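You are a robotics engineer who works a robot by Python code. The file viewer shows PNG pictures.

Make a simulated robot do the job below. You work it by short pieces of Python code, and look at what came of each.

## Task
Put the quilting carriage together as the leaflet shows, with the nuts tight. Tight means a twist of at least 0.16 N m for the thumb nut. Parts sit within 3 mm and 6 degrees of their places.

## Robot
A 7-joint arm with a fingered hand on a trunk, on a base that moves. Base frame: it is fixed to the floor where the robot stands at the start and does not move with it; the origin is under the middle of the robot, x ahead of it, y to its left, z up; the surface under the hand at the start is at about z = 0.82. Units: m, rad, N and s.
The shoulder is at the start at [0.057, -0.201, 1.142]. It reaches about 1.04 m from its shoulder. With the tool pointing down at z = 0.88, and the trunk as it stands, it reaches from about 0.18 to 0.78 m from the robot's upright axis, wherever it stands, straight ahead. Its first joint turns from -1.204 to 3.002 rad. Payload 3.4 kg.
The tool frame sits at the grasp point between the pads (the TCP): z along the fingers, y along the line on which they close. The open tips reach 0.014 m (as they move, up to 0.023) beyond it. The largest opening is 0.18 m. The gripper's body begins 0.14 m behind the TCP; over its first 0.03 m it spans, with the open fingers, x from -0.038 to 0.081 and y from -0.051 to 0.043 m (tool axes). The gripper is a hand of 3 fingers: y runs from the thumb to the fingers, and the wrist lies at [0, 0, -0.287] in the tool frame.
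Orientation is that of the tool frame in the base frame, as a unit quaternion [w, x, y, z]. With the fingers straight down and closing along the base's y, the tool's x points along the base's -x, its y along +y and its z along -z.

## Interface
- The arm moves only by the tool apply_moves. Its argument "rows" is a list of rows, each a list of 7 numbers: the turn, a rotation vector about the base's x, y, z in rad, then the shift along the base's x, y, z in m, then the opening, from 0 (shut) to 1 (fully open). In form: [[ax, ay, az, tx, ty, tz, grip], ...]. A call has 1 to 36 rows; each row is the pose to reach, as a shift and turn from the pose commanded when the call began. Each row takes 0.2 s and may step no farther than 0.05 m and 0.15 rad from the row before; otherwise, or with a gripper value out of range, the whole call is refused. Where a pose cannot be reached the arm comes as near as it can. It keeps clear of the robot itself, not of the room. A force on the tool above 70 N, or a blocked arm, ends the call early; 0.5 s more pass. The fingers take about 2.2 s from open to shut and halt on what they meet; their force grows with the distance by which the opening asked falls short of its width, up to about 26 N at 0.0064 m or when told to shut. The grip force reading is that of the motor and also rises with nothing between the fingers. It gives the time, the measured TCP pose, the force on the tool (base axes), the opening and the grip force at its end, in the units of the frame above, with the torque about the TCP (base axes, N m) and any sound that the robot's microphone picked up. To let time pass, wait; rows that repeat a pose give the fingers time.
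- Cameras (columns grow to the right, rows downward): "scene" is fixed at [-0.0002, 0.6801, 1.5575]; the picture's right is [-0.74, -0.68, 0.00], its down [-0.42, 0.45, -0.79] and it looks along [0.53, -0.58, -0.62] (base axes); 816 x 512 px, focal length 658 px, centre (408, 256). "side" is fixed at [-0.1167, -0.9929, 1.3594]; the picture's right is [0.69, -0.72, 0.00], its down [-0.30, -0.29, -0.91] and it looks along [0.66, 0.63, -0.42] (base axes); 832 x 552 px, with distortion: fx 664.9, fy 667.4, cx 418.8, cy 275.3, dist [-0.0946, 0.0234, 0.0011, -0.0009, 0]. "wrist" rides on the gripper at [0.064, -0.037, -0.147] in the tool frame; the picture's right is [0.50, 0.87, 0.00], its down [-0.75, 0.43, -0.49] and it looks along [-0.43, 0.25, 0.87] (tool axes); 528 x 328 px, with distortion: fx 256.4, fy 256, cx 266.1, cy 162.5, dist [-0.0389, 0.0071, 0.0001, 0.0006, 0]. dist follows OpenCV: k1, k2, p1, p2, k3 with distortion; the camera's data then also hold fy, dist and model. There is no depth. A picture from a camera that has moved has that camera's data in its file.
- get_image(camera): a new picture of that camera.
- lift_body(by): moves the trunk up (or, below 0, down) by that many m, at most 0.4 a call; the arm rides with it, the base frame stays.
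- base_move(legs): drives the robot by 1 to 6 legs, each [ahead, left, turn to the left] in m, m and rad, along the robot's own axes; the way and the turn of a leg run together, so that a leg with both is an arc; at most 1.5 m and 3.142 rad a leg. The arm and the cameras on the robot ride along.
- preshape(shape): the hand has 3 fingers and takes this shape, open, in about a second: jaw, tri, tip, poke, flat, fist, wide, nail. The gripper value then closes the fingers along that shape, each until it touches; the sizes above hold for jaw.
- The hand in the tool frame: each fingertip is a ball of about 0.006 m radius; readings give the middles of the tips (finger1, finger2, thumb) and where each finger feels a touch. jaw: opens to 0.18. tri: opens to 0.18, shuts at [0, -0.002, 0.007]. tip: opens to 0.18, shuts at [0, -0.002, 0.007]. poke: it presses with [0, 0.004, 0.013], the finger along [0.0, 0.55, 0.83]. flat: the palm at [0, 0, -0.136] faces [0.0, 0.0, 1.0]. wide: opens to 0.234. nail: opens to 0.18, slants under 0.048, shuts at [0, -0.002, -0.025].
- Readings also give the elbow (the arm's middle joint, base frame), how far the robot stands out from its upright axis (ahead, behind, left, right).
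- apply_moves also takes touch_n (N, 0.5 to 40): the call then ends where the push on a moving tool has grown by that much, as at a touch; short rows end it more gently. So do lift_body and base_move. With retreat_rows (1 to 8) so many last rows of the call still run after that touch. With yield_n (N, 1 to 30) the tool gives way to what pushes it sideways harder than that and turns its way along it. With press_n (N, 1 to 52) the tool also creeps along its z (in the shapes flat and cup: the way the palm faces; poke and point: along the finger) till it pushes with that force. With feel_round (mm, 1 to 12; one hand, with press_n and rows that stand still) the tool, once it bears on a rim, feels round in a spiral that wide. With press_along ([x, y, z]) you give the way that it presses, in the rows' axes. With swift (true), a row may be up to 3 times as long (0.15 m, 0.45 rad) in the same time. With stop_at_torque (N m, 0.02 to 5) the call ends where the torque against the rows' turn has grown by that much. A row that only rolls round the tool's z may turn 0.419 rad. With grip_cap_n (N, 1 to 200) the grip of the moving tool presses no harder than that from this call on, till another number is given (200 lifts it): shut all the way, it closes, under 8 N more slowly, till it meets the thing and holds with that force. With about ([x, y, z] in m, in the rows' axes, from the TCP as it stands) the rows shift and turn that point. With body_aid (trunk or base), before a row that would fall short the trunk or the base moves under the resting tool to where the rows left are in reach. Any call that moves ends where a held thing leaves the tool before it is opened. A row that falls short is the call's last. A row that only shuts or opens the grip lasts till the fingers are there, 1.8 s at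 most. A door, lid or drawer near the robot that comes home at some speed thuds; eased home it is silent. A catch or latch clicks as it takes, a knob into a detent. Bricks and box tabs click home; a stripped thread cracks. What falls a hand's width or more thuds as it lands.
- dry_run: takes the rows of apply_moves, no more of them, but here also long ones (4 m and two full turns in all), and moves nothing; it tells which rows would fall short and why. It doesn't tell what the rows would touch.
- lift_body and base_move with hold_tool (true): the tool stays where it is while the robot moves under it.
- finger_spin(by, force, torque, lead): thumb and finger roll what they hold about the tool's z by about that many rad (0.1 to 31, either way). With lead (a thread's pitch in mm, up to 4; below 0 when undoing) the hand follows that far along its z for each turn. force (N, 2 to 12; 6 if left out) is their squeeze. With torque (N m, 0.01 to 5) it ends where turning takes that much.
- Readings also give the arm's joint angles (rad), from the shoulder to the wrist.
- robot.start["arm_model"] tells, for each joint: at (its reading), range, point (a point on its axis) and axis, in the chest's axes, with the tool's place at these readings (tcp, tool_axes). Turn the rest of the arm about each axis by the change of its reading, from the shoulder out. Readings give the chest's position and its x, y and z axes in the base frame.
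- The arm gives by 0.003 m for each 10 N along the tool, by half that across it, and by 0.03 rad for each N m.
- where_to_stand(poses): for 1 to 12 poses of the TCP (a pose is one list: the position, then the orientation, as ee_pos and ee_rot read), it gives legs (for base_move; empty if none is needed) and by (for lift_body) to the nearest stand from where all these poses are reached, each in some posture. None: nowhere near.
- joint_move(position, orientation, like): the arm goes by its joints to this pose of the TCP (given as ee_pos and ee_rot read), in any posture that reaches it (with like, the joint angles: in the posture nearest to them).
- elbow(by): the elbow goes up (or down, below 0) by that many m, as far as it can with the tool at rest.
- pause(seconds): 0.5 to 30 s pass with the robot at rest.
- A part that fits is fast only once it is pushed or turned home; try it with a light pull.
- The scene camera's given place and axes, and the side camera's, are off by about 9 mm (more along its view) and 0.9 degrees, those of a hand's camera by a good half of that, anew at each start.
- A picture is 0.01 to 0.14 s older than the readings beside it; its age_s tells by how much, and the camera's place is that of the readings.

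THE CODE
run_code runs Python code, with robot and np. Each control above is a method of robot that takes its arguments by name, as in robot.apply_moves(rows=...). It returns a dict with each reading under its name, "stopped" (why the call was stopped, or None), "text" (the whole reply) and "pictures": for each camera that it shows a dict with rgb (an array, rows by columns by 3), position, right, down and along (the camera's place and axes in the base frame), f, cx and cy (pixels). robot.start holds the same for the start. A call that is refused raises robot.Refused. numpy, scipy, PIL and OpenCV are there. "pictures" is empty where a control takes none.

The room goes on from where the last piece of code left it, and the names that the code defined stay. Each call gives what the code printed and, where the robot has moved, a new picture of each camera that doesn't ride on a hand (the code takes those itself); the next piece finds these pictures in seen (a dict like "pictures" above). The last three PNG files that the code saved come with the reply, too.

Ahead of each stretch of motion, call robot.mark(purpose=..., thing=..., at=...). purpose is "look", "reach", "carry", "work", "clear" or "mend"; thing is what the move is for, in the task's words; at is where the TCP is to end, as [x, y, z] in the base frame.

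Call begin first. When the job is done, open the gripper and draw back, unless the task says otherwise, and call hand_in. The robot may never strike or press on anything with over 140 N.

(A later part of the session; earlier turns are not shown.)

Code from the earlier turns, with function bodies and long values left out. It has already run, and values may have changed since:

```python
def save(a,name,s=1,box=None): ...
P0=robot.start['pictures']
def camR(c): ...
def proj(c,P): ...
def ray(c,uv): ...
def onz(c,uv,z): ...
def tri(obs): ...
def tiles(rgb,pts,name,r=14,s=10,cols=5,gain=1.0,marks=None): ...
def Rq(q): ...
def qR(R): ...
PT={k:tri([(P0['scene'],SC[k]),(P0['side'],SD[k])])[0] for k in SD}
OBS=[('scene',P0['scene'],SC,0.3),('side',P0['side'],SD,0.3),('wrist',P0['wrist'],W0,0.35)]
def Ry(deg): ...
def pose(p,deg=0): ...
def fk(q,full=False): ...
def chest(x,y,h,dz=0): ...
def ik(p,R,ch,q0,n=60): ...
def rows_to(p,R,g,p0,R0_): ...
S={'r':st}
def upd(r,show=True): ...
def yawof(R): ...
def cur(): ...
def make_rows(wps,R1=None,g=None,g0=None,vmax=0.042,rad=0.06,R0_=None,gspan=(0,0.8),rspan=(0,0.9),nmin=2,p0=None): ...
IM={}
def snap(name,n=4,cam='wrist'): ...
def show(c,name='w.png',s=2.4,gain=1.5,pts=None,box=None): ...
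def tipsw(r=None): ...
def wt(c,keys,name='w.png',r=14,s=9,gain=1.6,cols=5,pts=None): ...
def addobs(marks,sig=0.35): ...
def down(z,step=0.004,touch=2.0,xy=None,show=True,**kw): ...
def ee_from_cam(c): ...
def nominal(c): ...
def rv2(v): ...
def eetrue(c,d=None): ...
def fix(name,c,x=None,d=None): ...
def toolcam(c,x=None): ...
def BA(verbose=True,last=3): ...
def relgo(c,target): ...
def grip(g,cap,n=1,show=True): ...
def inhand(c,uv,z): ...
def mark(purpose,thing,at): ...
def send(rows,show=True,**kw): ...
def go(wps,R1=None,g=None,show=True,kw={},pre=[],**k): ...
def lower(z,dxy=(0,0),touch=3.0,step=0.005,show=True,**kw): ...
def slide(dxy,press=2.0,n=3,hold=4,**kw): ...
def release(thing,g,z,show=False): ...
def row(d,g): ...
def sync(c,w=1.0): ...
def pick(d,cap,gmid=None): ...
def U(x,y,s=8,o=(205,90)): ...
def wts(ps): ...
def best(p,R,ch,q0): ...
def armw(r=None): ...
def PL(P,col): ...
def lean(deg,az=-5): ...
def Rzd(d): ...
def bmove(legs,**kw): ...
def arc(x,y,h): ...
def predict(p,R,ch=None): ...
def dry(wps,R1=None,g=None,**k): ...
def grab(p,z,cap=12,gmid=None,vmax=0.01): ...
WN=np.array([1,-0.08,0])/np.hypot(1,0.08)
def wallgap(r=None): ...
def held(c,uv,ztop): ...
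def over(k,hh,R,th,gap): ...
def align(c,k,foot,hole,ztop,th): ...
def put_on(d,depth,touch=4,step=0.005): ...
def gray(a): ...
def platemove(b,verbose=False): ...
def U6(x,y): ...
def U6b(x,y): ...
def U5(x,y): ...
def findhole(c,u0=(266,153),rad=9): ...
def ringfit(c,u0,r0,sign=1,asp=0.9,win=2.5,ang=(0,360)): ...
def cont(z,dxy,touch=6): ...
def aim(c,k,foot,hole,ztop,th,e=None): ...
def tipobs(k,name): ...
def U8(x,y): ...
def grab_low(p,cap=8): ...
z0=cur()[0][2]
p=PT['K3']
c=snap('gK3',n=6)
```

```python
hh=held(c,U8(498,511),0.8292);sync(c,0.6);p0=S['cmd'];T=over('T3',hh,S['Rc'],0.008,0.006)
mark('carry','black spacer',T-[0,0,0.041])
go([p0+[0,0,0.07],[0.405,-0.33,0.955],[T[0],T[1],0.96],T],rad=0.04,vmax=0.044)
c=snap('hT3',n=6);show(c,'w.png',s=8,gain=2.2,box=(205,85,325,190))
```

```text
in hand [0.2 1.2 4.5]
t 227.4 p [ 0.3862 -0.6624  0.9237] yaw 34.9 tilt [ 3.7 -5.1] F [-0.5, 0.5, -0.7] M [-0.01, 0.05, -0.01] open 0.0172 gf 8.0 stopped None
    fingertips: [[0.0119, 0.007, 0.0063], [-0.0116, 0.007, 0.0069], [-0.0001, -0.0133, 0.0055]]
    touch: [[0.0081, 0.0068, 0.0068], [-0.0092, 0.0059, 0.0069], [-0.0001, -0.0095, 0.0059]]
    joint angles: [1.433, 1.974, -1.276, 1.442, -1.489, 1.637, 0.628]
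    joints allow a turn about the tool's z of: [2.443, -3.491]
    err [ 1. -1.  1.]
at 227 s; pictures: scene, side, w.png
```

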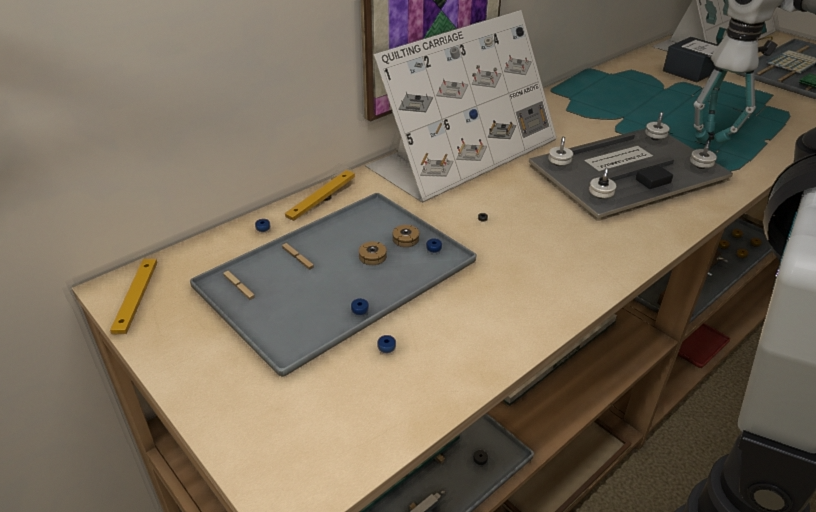

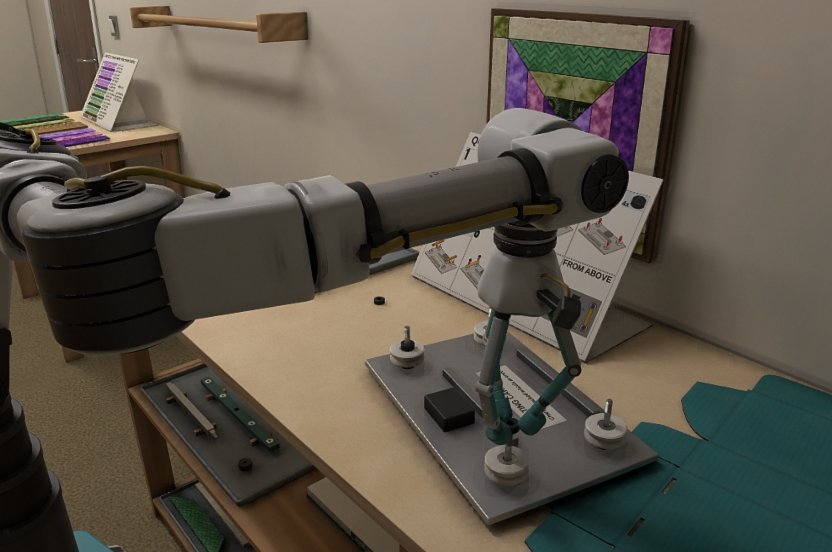

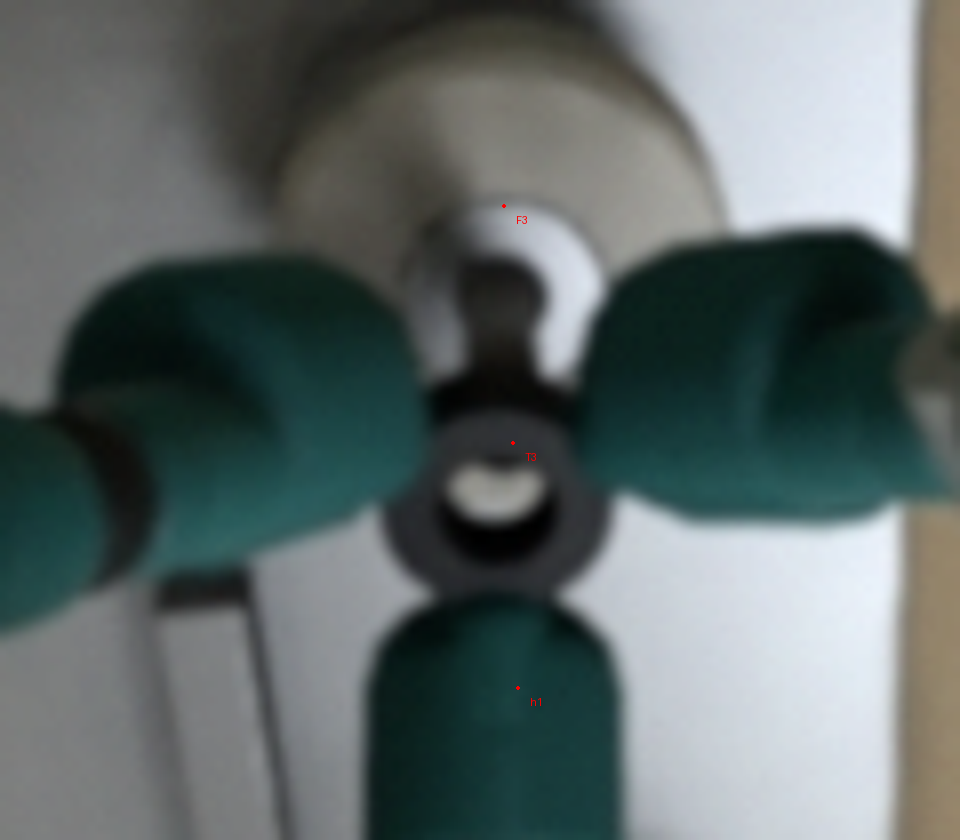

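```python
d=aim(c,'3',None,U8(497,515),hh[2],0.008,(U8(499,297),0.8692))
put_on(d,0.035,touch=3.5)
c=snap('i');show(c,'w.png',s=8,gain=2.2,box=(205,85,325,190))
```

```text
inhand [-0.2  1.3  4.5] ee-cmd [ 1.  -1.3  0.9] needed [-1.3  1.  -6.9]
apply [-0.6  0.2 -6.9]
t 231.0 p [ 0.3853 -0.6602  0.8834] yaw 34.9 tilt [ 3.7 -5.1] F [0.0, -0.3, 1.7] M [0.01, -0.01, 0.0] open 0.0184 gf 8.3 stopped stopped in row 16: the force on the tool changed by as much as was asked; the commanded pose now lies on the row's line, as far along as the tool got
    fingertips: [[0.0119, 0.007, 0.0063], [-0.0108, 0.0077, 0.0056], [-0.0001, -0.0133, 0.0055]]
    touch: [[0.009, 0.0045, 0.007], [-0.0071, 0.0051, 0.0068], [0.0003, -0.0099, 0.0059]]
    joint angles: [1.417, 1.983, -1.375, 1.459, -1.468, 1.522, 0.63]
    joints allow a turn about the tool's z of: [2.443, -3.491]
    stopped in row 16: the force on the tool changed by as much as was asked; the commanded pose now lies on the row's line, as far along as the tool got
    err [0.7 1.  0. ]
   went past the tip by 33.4 of 35.0
at 231 s; pictures: scene, side, w.png
```

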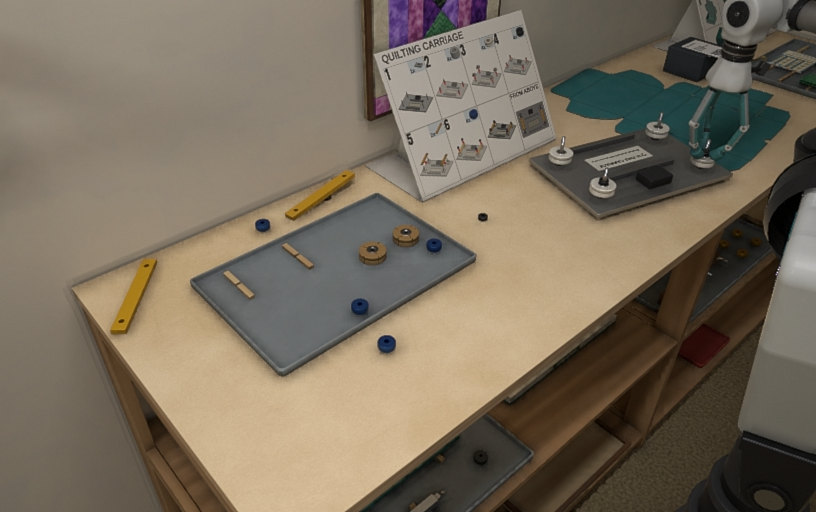

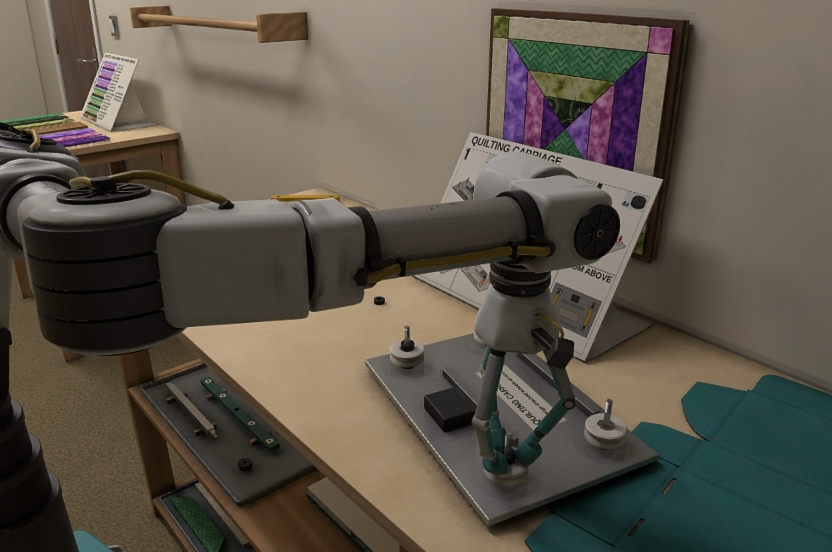

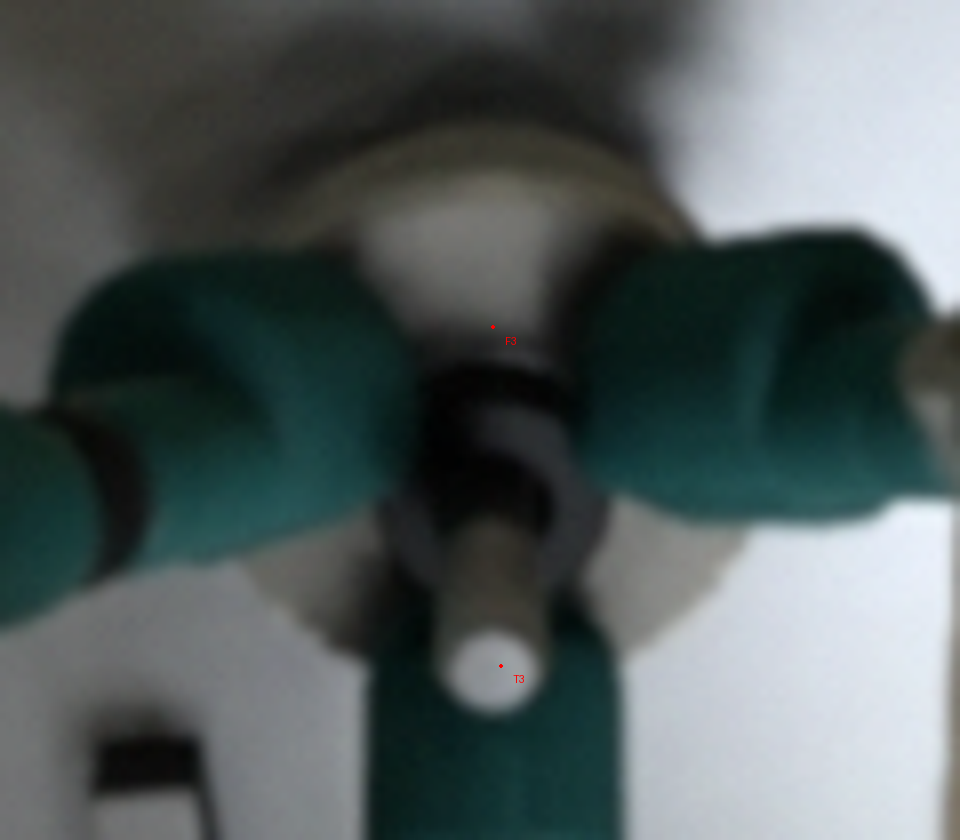

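```python
OBS.append(('wrist',c,{'T3':U8(493,672)},0.3))
release('black spacer',0.175,0.935);c=snap('rT3c',n=4);sync(c,0.7)
p=PT['K1'];mark('reach','black spacer',[p[0],p[1],0.835])
go([[0.41,-0.60,0.958],[0.56,-0.30,0.955],[p[0]-0.004,p[1]-0.008,0.91],[p[0],p[1],0.856]],Ry(25),0.175,rad=0.05,vmax=0.044)
c=snap('hK1',n=6);show(c,'w.png',s=8,gain=1.8,box=(205,85,325,190));show(IM['rT3c'],'r.png',s=6,gain=2,box=(185,60,345,220))
```

```text
t 236.8 p [ 0.6195 -0.2009  0.8552] yaw 24.8 tilt [1.5 2.4] F [0.0, 0.1, -1.4] M [-0.02, -0.03, 0.01] open 0.0303 gf 0.0 stopped None
    fingertips: [[0.0186, 0.0115, 0.0068], [-0.0184, 0.0119, 0.0071], [-0.0003, -0.0218, 0.0082]]
    joint angles: [1.363, 0.984, -1.11, 1.553, -1.761, 1.751, 1.827]
    joints allow a turn about the tool's z of: [1.222, -4.712]
    err [ 0.9  1.7 -0.8]
at 237 s; pictures: scene, side, w.png, r.png
```

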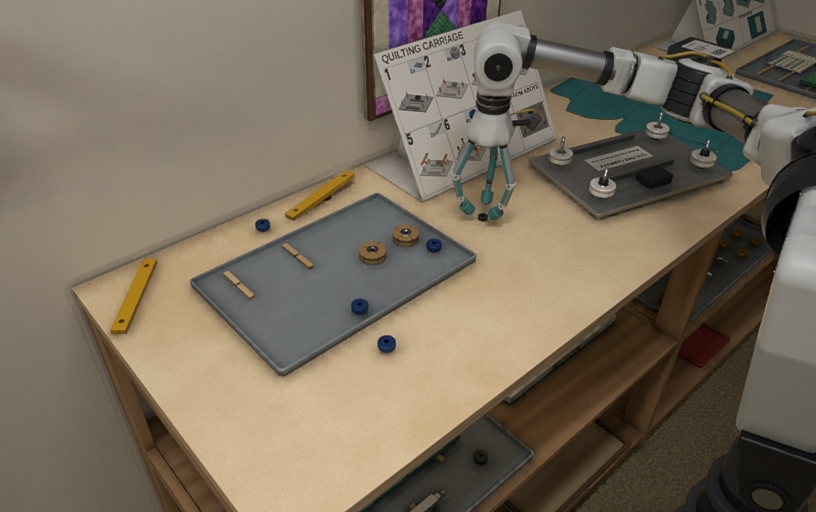

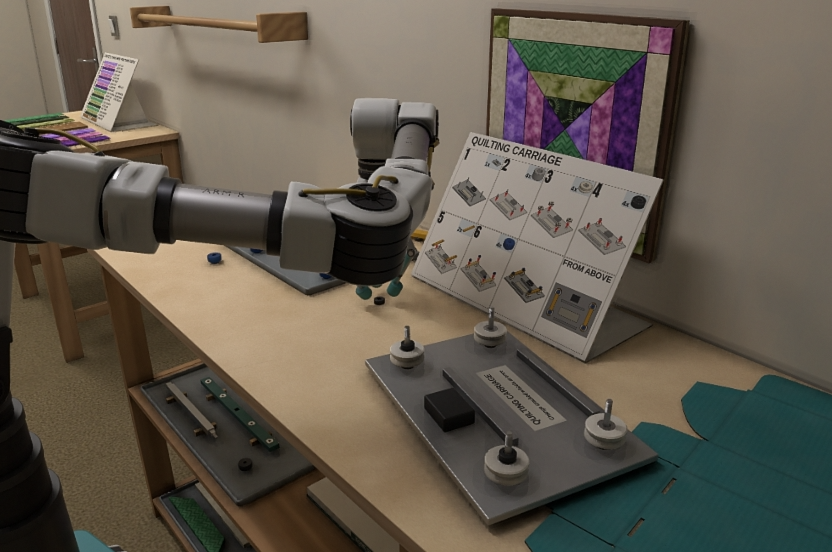

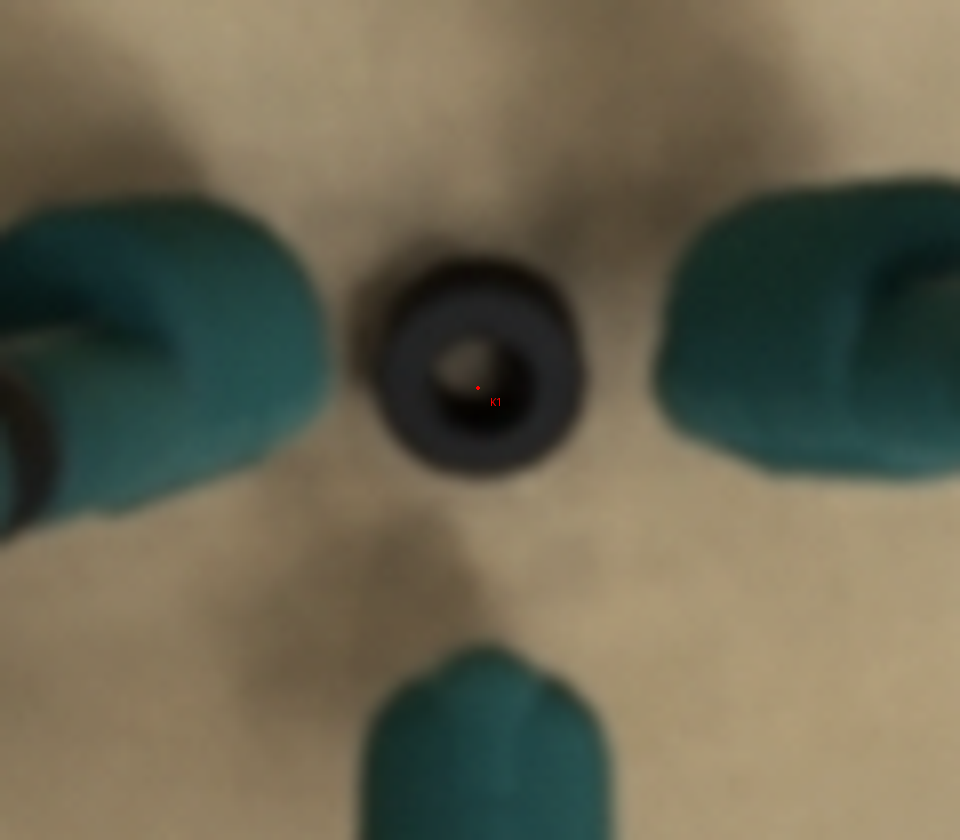

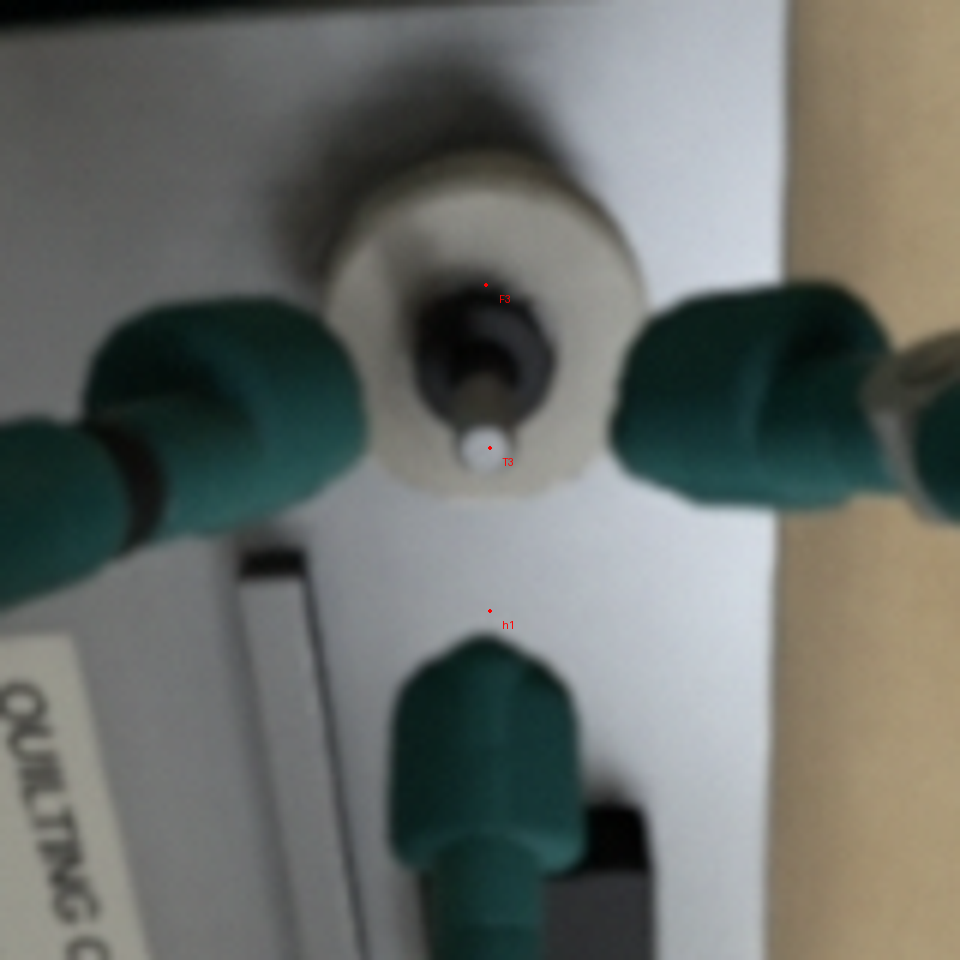

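```python
OBS.append(('wrist',IM['rT3c'],{'T3':U6b(485,449)},0.3))
OBS.append(('wrist',c,{'K1':U8(483,386)},0.3));BA(last=1);sync(c,0.7)
grab_low(PT['K1'])
c=snap('gK1',n=6);show(c,'w.png',s=8,gain=2.6,box=(205,85,325,190),pts={})
```

```text
wrist [ 10.9 -11.2  -0.5  -1.5  -2.6  -2.3] [1.1 0.9 0.7 0.4 0.5 0.6]
wrist 1 rms 0.07 K1 [-0.1  0. ] [-0.  -0.   0.   0.3 -0.1  0. ]
t 239.4 p [ 0.6181 -0.2018  0.8348] yaw 24.8 tilt [3.5 2.8] F [-0.7, 0.1, 1.8] M [0.0, -0.01, 0.02] open 0.0304 gf 0.0 stopped stopped in row 10: the force on the tool changed by as much as was asked; the commanded pose now lies on the row's line, as far along as the tool got
    fingertips: [[0.0186, 0.0115, 0.0068], [-0.0184, 0.0119, 0.0071], [-0.0003, -0.0218, 0.0082]]
    touch: [-, [-0.0185, 0.0113, 0.0153], [0.0008, -0.0243, 0.0153]]
    joint angles: [1.328, 0.988, -1.117, 1.553, -1.775, 1.714, 1.824]
    joints allow a turn about the tool's z of: [1.222, -4.712]
    stopped in row 10: the force on the tool changed by as much as was asked; the commanded pose now lies on the row's line, as far along as the tool got
    err [-0.4  0.7  0. ]
t 240.7 p [ 0.6183 -0.2018  0.8345] yaw 24.8 tilt [3.5 2.8] F [-0.7, -0.1, 0.8] M [-0.01, -0.04, -0.02] open 0.0168 gf 8.2 stopped None
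    mean force: [0.13, 0.28, 1.32]
    fingertips: [[0.0129, 0.0071, 0.0072], [-0.0124, 0.0063, 0.0071], [0.0006, -0.0131, 0.0076]]
    touch: [[0.0088, 0.0062, 0.0073], [-0.0095, 0.0046, 0.0076], [0.0004, -0.0091, 0.0069]]
    joint angles: [1.328, 0.988, -1.117, 1.555, -1.775, 1.712, 1.824]
    joints allow a turn about the tool's z of: [1.222, -4.712]
    err [-0.2  0.7 -0.3]
at 241 s; pictures: scene, side, w.png
```

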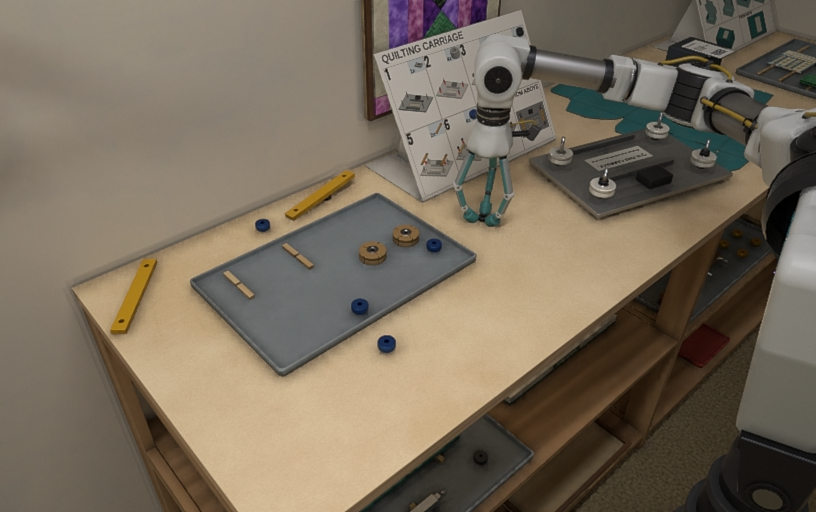

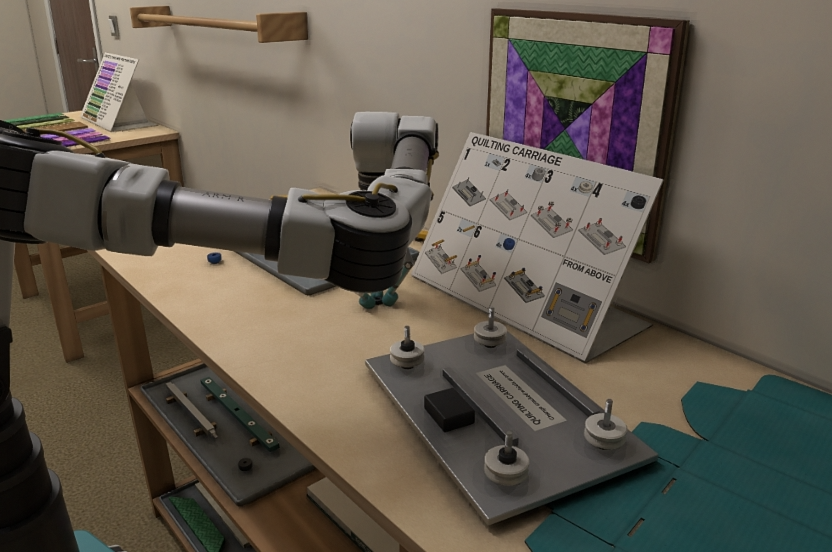

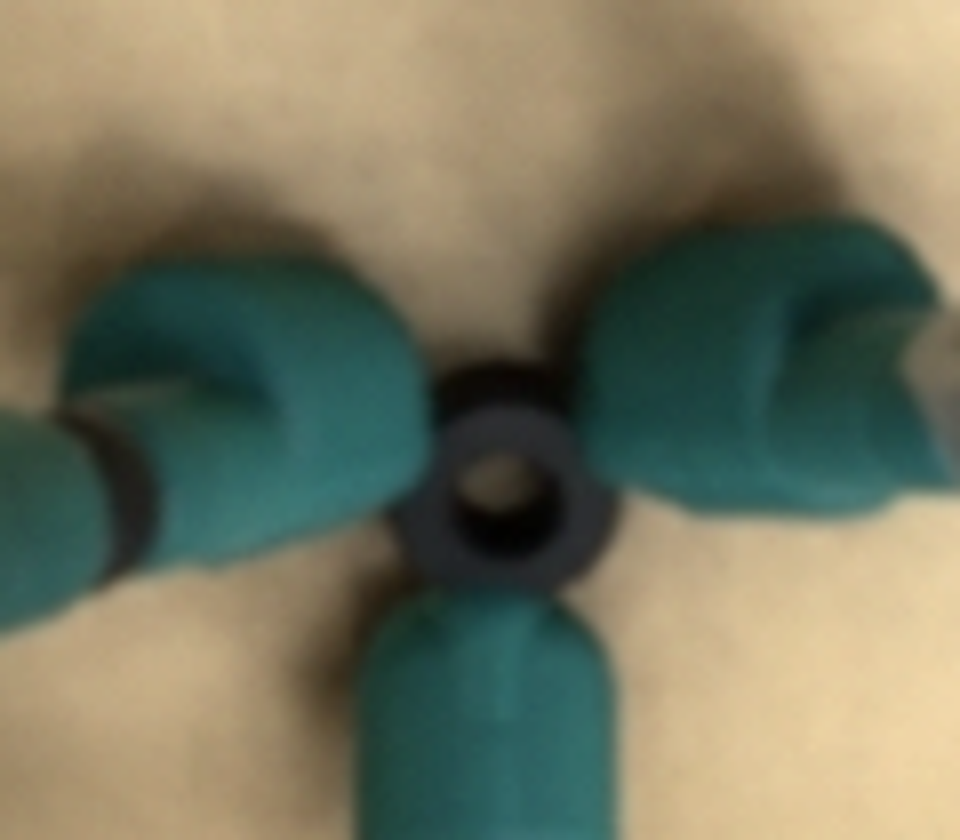

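```python
hh=held(c,U8(505,507),0.8292);sync(c,0.6);p0=S['cmd'];T=over('T4',hh,S['Rc'],0.008,0.006)
mark('carry','black spacer',T-[0,0,0.041])
go([p0+[0,0,0.08],[0.585,-0.35,0.96],[T[0],T[1],0.96],T],rad=0.04,vmax=0.044)
c=snap('hT4',n=6);show(c,'w.png',s=8,gain=2.2,box=(205,85,325,190))
```

```text
in hand [0.9 1.5 4.3]
t 244.9 p [ 0.5151 -0.7128  0.9231] yaw 24.7 tilt [-1.1 -4.3] F [0.1, -0.1, 0.2] M [-0.02, -0.01, -0.01] open 0.0167 gf 7.7 stopped None
    fingertips: [[0.0129, 0.0071, 0.0072], [-0.0124, 0.0063, 0.0071], [0.0, -0.0139, 0.0058]]
    touch: [[0.0089, 0.0066, 0.0068], [-0.0079, 0.0053, 0.0071], [-0.0001, -0.0088, 0.0077]]
    joint angles: [1.319, 1.552, -0.944, 0.867, -1.756, 1.758, 0.613]
    joints allow a turn about the tool's z of: [2.269, -3.491]
    err [-2.2 -1.1  0.3]
at 245 s; pictures: scene, side, w.png
```

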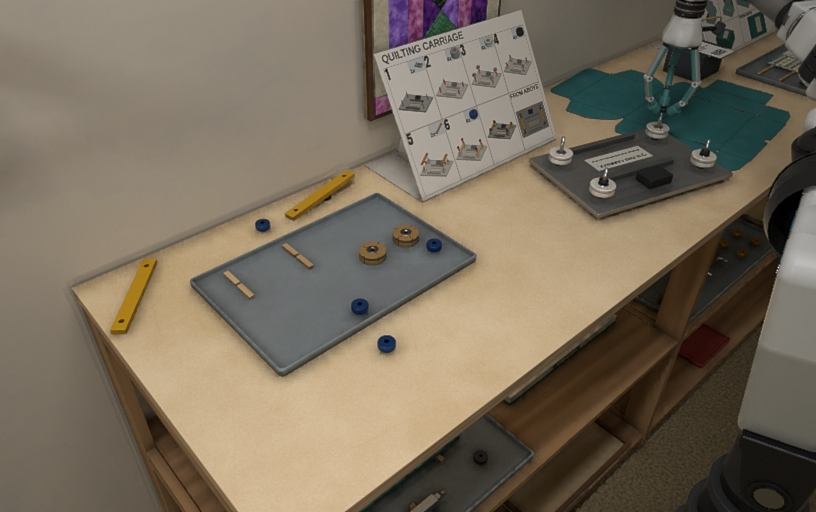

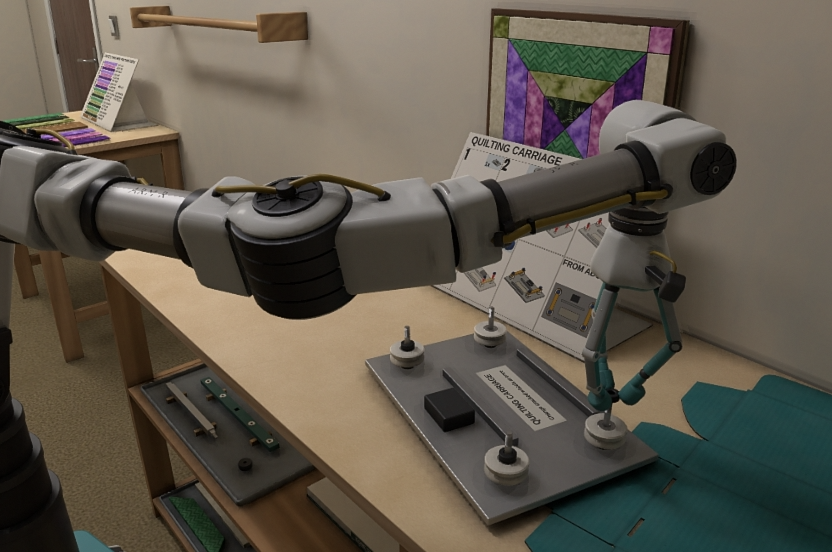

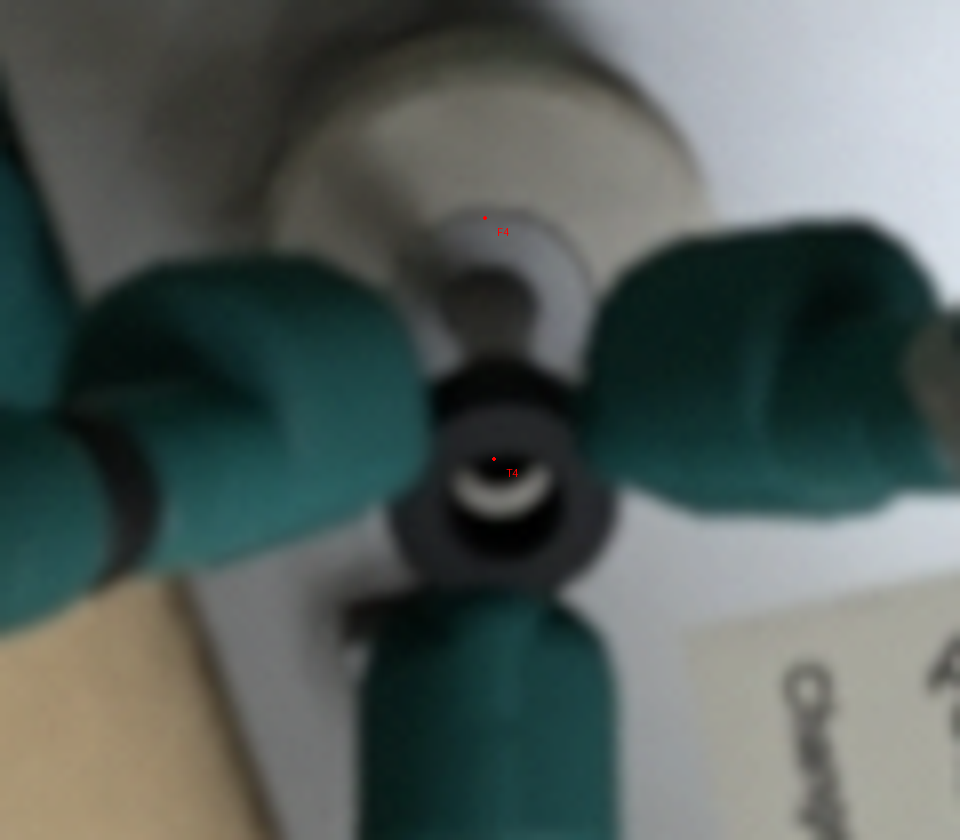

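```python
d=aim(c,'4',None,U8(504,509),hh[2],0.008,(U8(493,310),0.8692))
put_on(d,0.035,touch=3.5)
c=snap('i');show(c,'w.png',s=8,gain=2.2,box=(205,85,325,190))
```

```text
inhand [0.7 1.6 4.3] ee-cmd [-2.  -1.6  0.3] needed [ 1.8  1.5 -6.3]
apply [ 0.9  0.9 -6.3]
t 248.5 p [ 0.517  -0.7108  0.8837] yaw 24.7 tilt [-1.1 -4.3] F [-0.4, -0.8, 0.5] M [0.01, -0.02, -0.02] open 0.0183 gf 7.6 stopped stopped in row 15: the force on the tool changed by as much as was asked; the commanded pose now lies on the row's line, as far along as the tool got
    fingertips: [[0.0131, 0.0072, 0.0061], [-0.013, 0.0057, 0.0062], [0.0, -0.0139, 0.0058]]
    touch: [[0.0091, 0.0057, 0.0059], [-0.0076, 0.0049, 0.007], [-0.0001, -0.0081, 0.0071]]
    joint angles: [1.223, 1.567, -1.002, 0.883, -1.649, 1.646, 0.63]
    joints allow a turn about the tool's z of: [2.269, -3.491]
    stopped in row 15: the force on the tool changed by as much as was asked; the commanded pose now lies on the row's line, as far along as the tool got
    err [-1.2  0.   0. ]
   went past the tip by 33.1 of 35.0
at 249 s; pictures: scene, side, w.png
```

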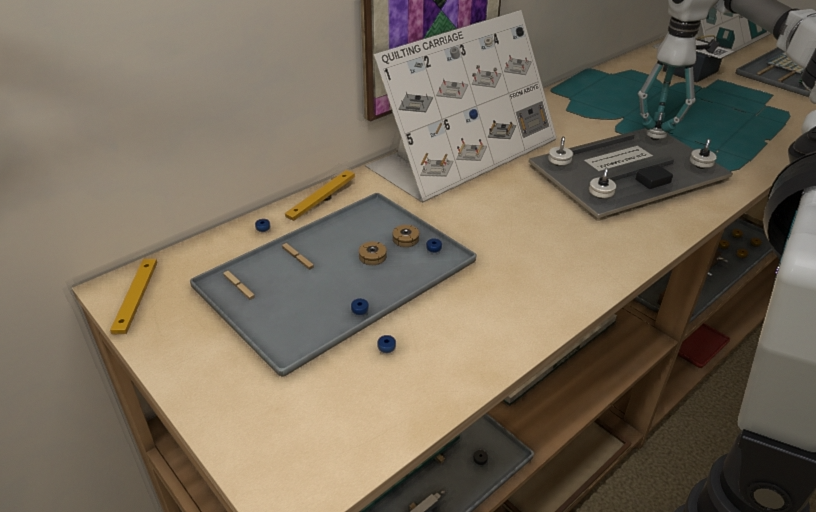

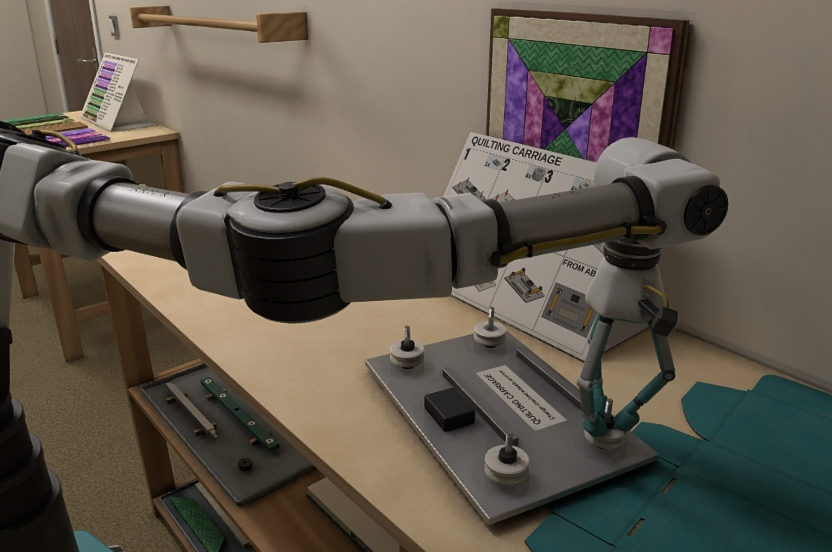

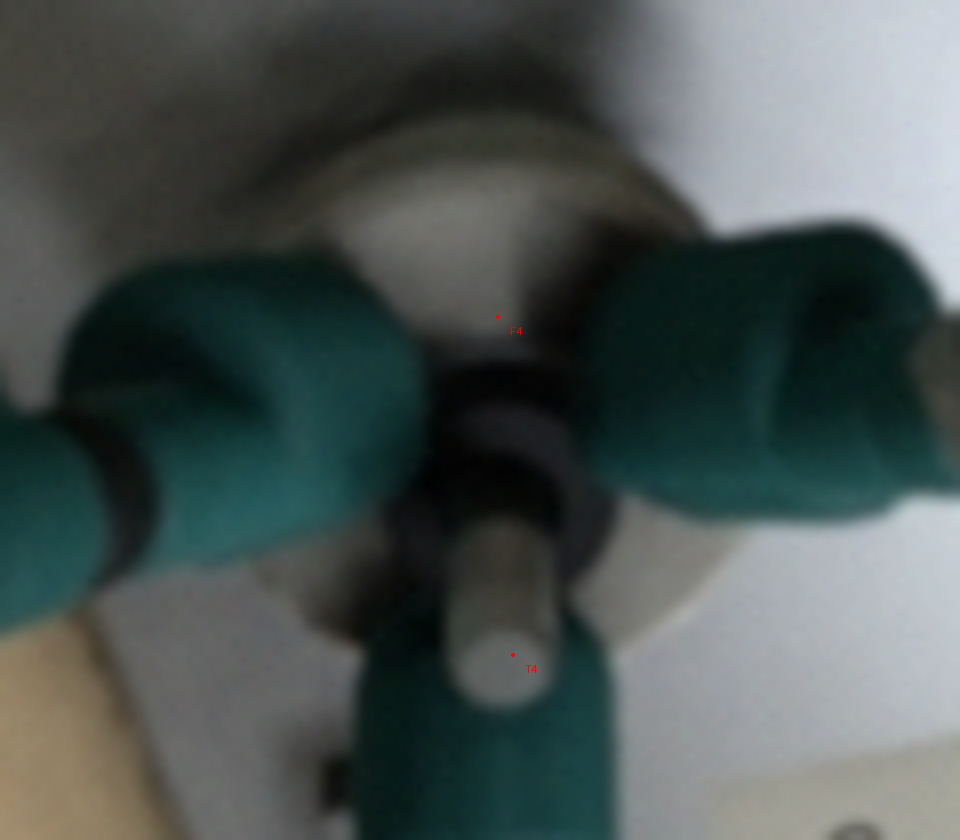

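```python
OBS.append(('wrist',c,{'T4':U8(502,666)},0.3))
release('black spacer',0.175,0.94);c=snap('rT4c',n=4);sync(c,0.7)
a=snap('sc',cam='scene',n=6);b=snap('sd',cam='side',n=6)
show(a,'a.png',s=5,gain=1.5,box=(270,0,450,235),pts={k:PT[k] for k in ['Y1a','Y1b']})
show(P0['side'],'b.png',s=4,gain=1.6,box=(440,0,720,280),pts={})
show(IM['hS2'],'w.png',s=5.5,gain=2.2,box=(110,190,340,290),pts={k:PT[k] for k in ['Y1a','Y1b']})
print(PT['Y1a'],PT['Y1b'],PT['Y2a'],PT['Y2b'])
```

```text
[ 0.90451523 -0.09795186  0.84468009] [0.89221154 0.04137493 0.83280951] [0.94717883 0.33104548 0.83084144] [0.84843812 0.43074118 0.83087483]
at 251 s; pictures: scene, side, a.png, b.png, w.png
```

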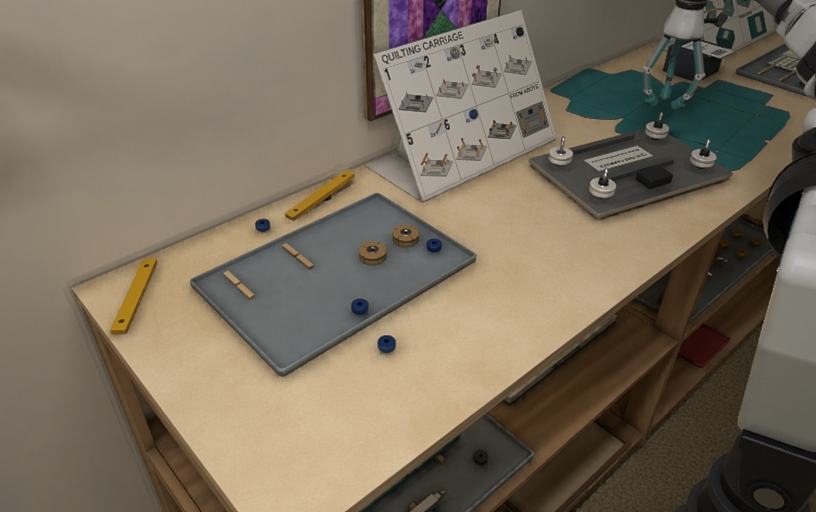

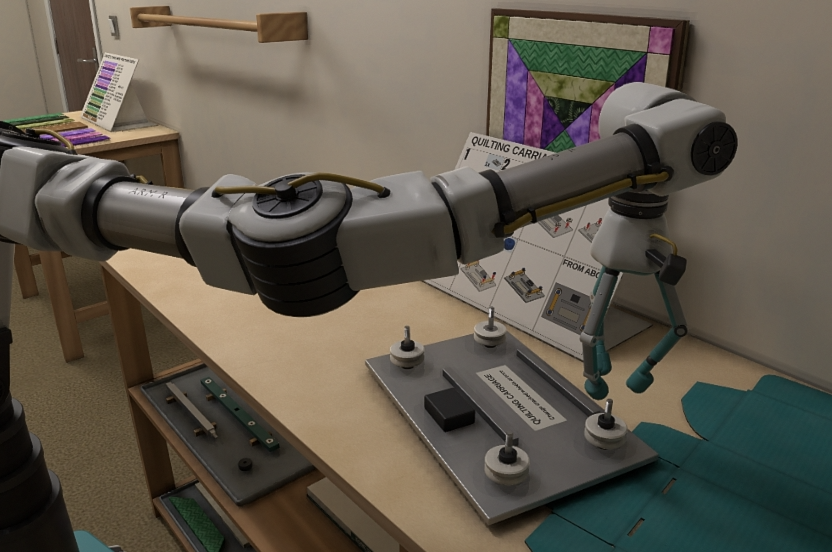

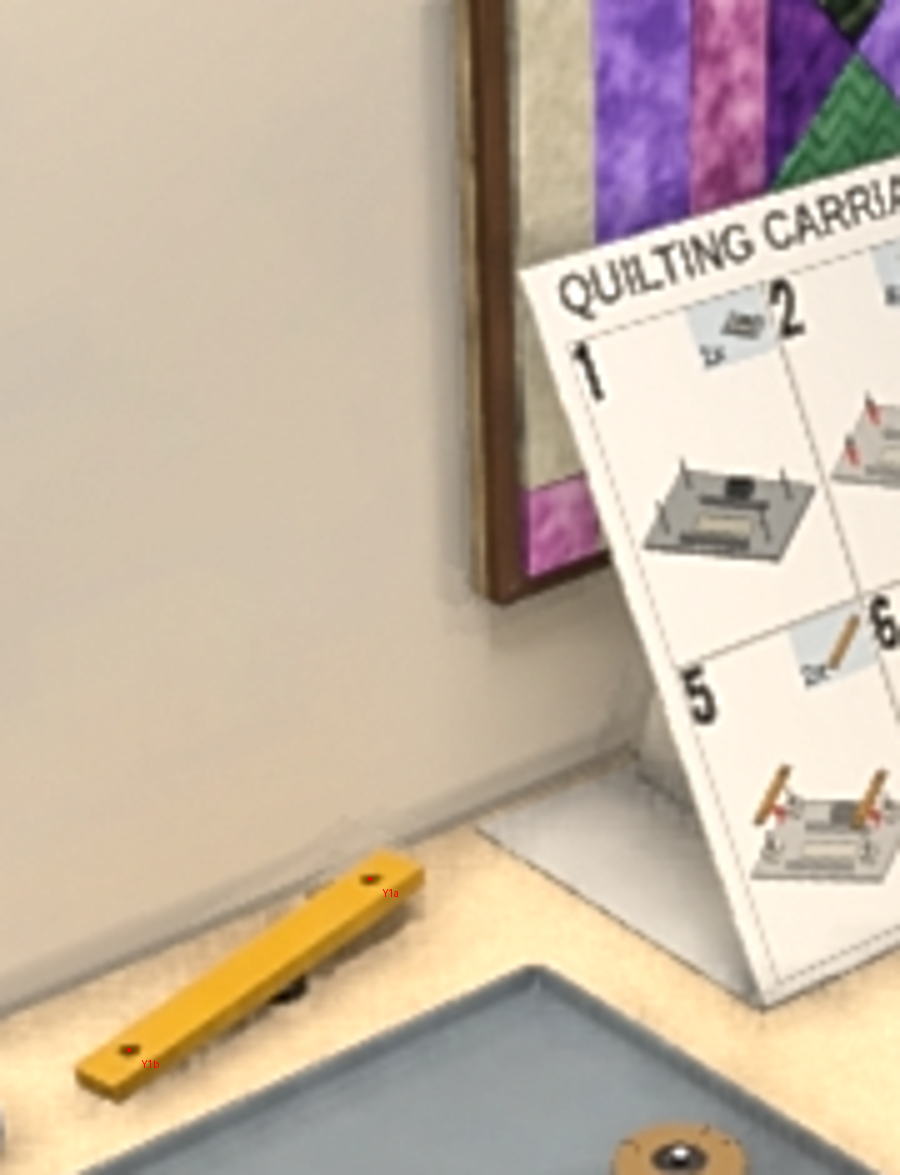

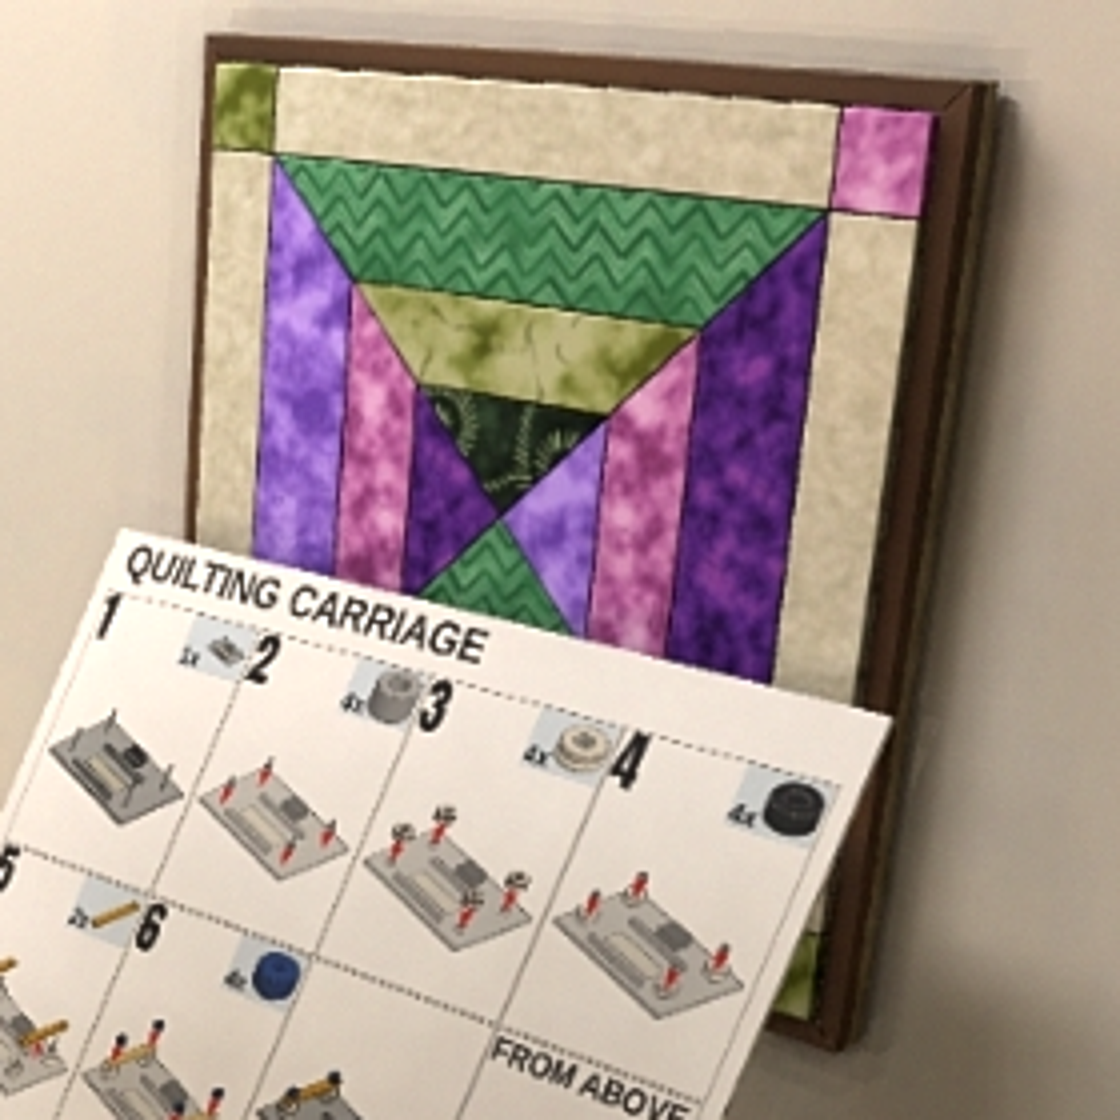

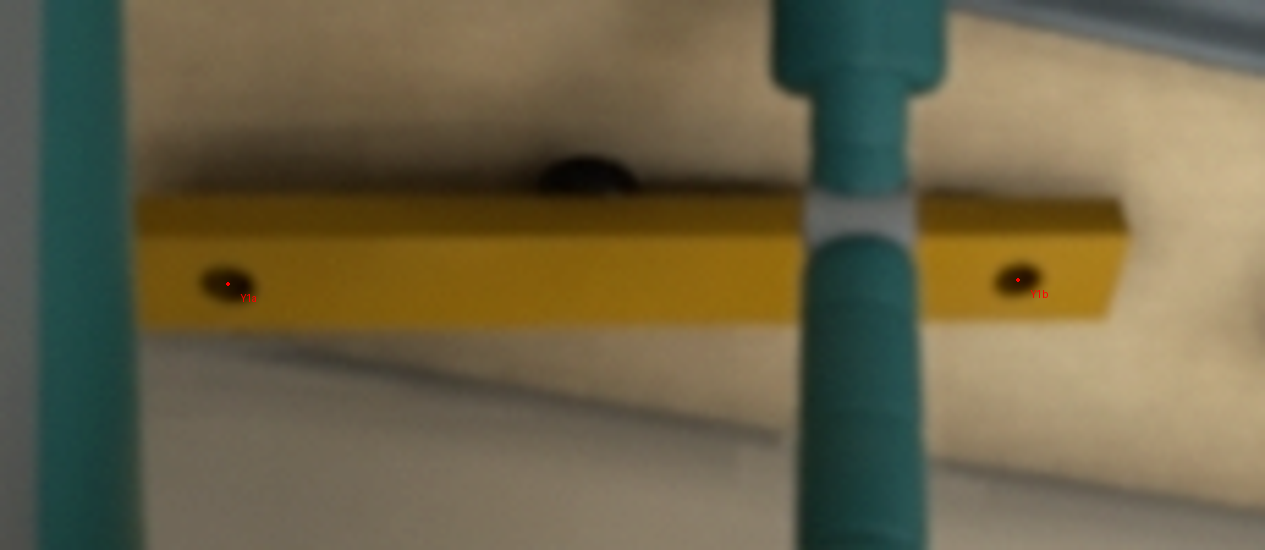

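```python
cs=fix('scene',P0['scene']);cd=fix('side',P0['side'])
def A(x,y): return (270+x/5,y/5)
def B(x,y): return (440+x/4,y/4)
print('quilt centre',tri([(cs,A(857,42)),(cd,B(500,518))]))
print('leaf top',tri([(cs,A(519,271)),(cd,B(122,528))]))
def onplane(c,uv,p,n):
    d=ray(c,uv);t=((np.array(p)-c['position'])@n)/(d@n);return (c['position']+d*t[:,None]).squeeze()
Q=tri([(cs,A(857,42)),(cd,B(500,518))])[0];print('quilt plane offset',Q@WN)
print('frame front corners',onplane(cs,[A(499,604),A(470,0)],Q-0.006*WN,WN).round(3),onplane(cd,[B(207,35),B(188,535),B(977,83)],Q-0.006*WN,WN).round(3))
for off in (0.955,0.96,0.965,0.97): print(off,onplane(cs,[A(477,592),A(455,0)],WN*off,WN).round(3).tolist(),onplane(cd,[B(998,82)],WN*off,WN).round(3))
cf=fix('wrist',IM['hS2']);ax=PT['Y1a']-PT['Y1b'];ax/=np.linalg.norm(ax);nb=np.cross([0,0,1],ax);nb/=np.linalg.norm(nb);up=np.cross(ax,nb);Yc=(PT['Y1a']+PT['Y1b'])/2
def Wq(x,y): return (110+x/5.5,190+y/5.5)
E=onplane(cf,[Wq(230,237),Wq(230,331),Wq(1000,234),Wq(1000,320),Wq(1130,234),Wq(1110,319)],Yc,up)
print(ax,nb,up,Yc);print('across',((E-Yc)@nb*1000).round(1),'along',((E-Yc)@ax*1000).round(1))
print('thick',((onplane(cf,[Wq(230,196),Wq(1000,199)],Yc-0.012*nb,nb)-Yc)@up*1000).round(1))
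print('K4',onz(cf,[Wq(586,156),Wq(537,186),Wq(637,186)],0.8212).round(4))
```

```text
quilt centre (array([ 0.89912706, -0.38470446,  1.12233419]), [array([0.1, 0.8]), array([ 0.3, -0.8])])
leaf top (array([ 0.89045525, -0.17892138,  1.08570311]), [array([-0., -0.]), array([-0.,  0.])])
quilt plane offset 0.9269419290263106
frame front corners [[ 0.909 -0.181  0.939]
 [ 0.91  -0.176  1.183]] [[ 0.907 -0.205  1.314]
 [ 0.907 -0.207  1.084]
 [ 0.877 -0.581  1.314]]
0.955 [[0.942, -0.2, 0.926], [0.942, -0.199, 1.171]] [ 0.912 -0.575  1.313]
0.96 [[0.947, -0.204, 0.923], [0.947, -0.203, 1.17]] [ 0.917 -0.573  1.313]
0.965 [[0.951, -0.208, 0.92], [0.952, -0.207, 1.168]] [ 0.922 -0.571  1.313]
0.97 [[0.956, -0.213, 0.917], [0.956, -0.212, 1.166]] [ 0.928 -0.568  1.312]
[ 0.0876507  -0.99255533  0.08456525] [ 0.9961235  0.0879658 -0.       ] [-0.00743885  0.08423743  0.99641794] [ 0.89836338 -0.02828847  0.8387448 ]
across [-11.5  11.8 -11.9  10.7 -11.6  10.9] along [ 68.3  71.4 -65.1 -68.4 -89.5 -89.9]
thick [-9.2 -8.7]
K4 [[ 0.8859 -0.0407  0.8212]
 [ 0.895  -0.0491  0.8212]
 [ 0.8918 -0.0307  0.8212]]
at 251 s; pictures: none, as the robot has not moved
```

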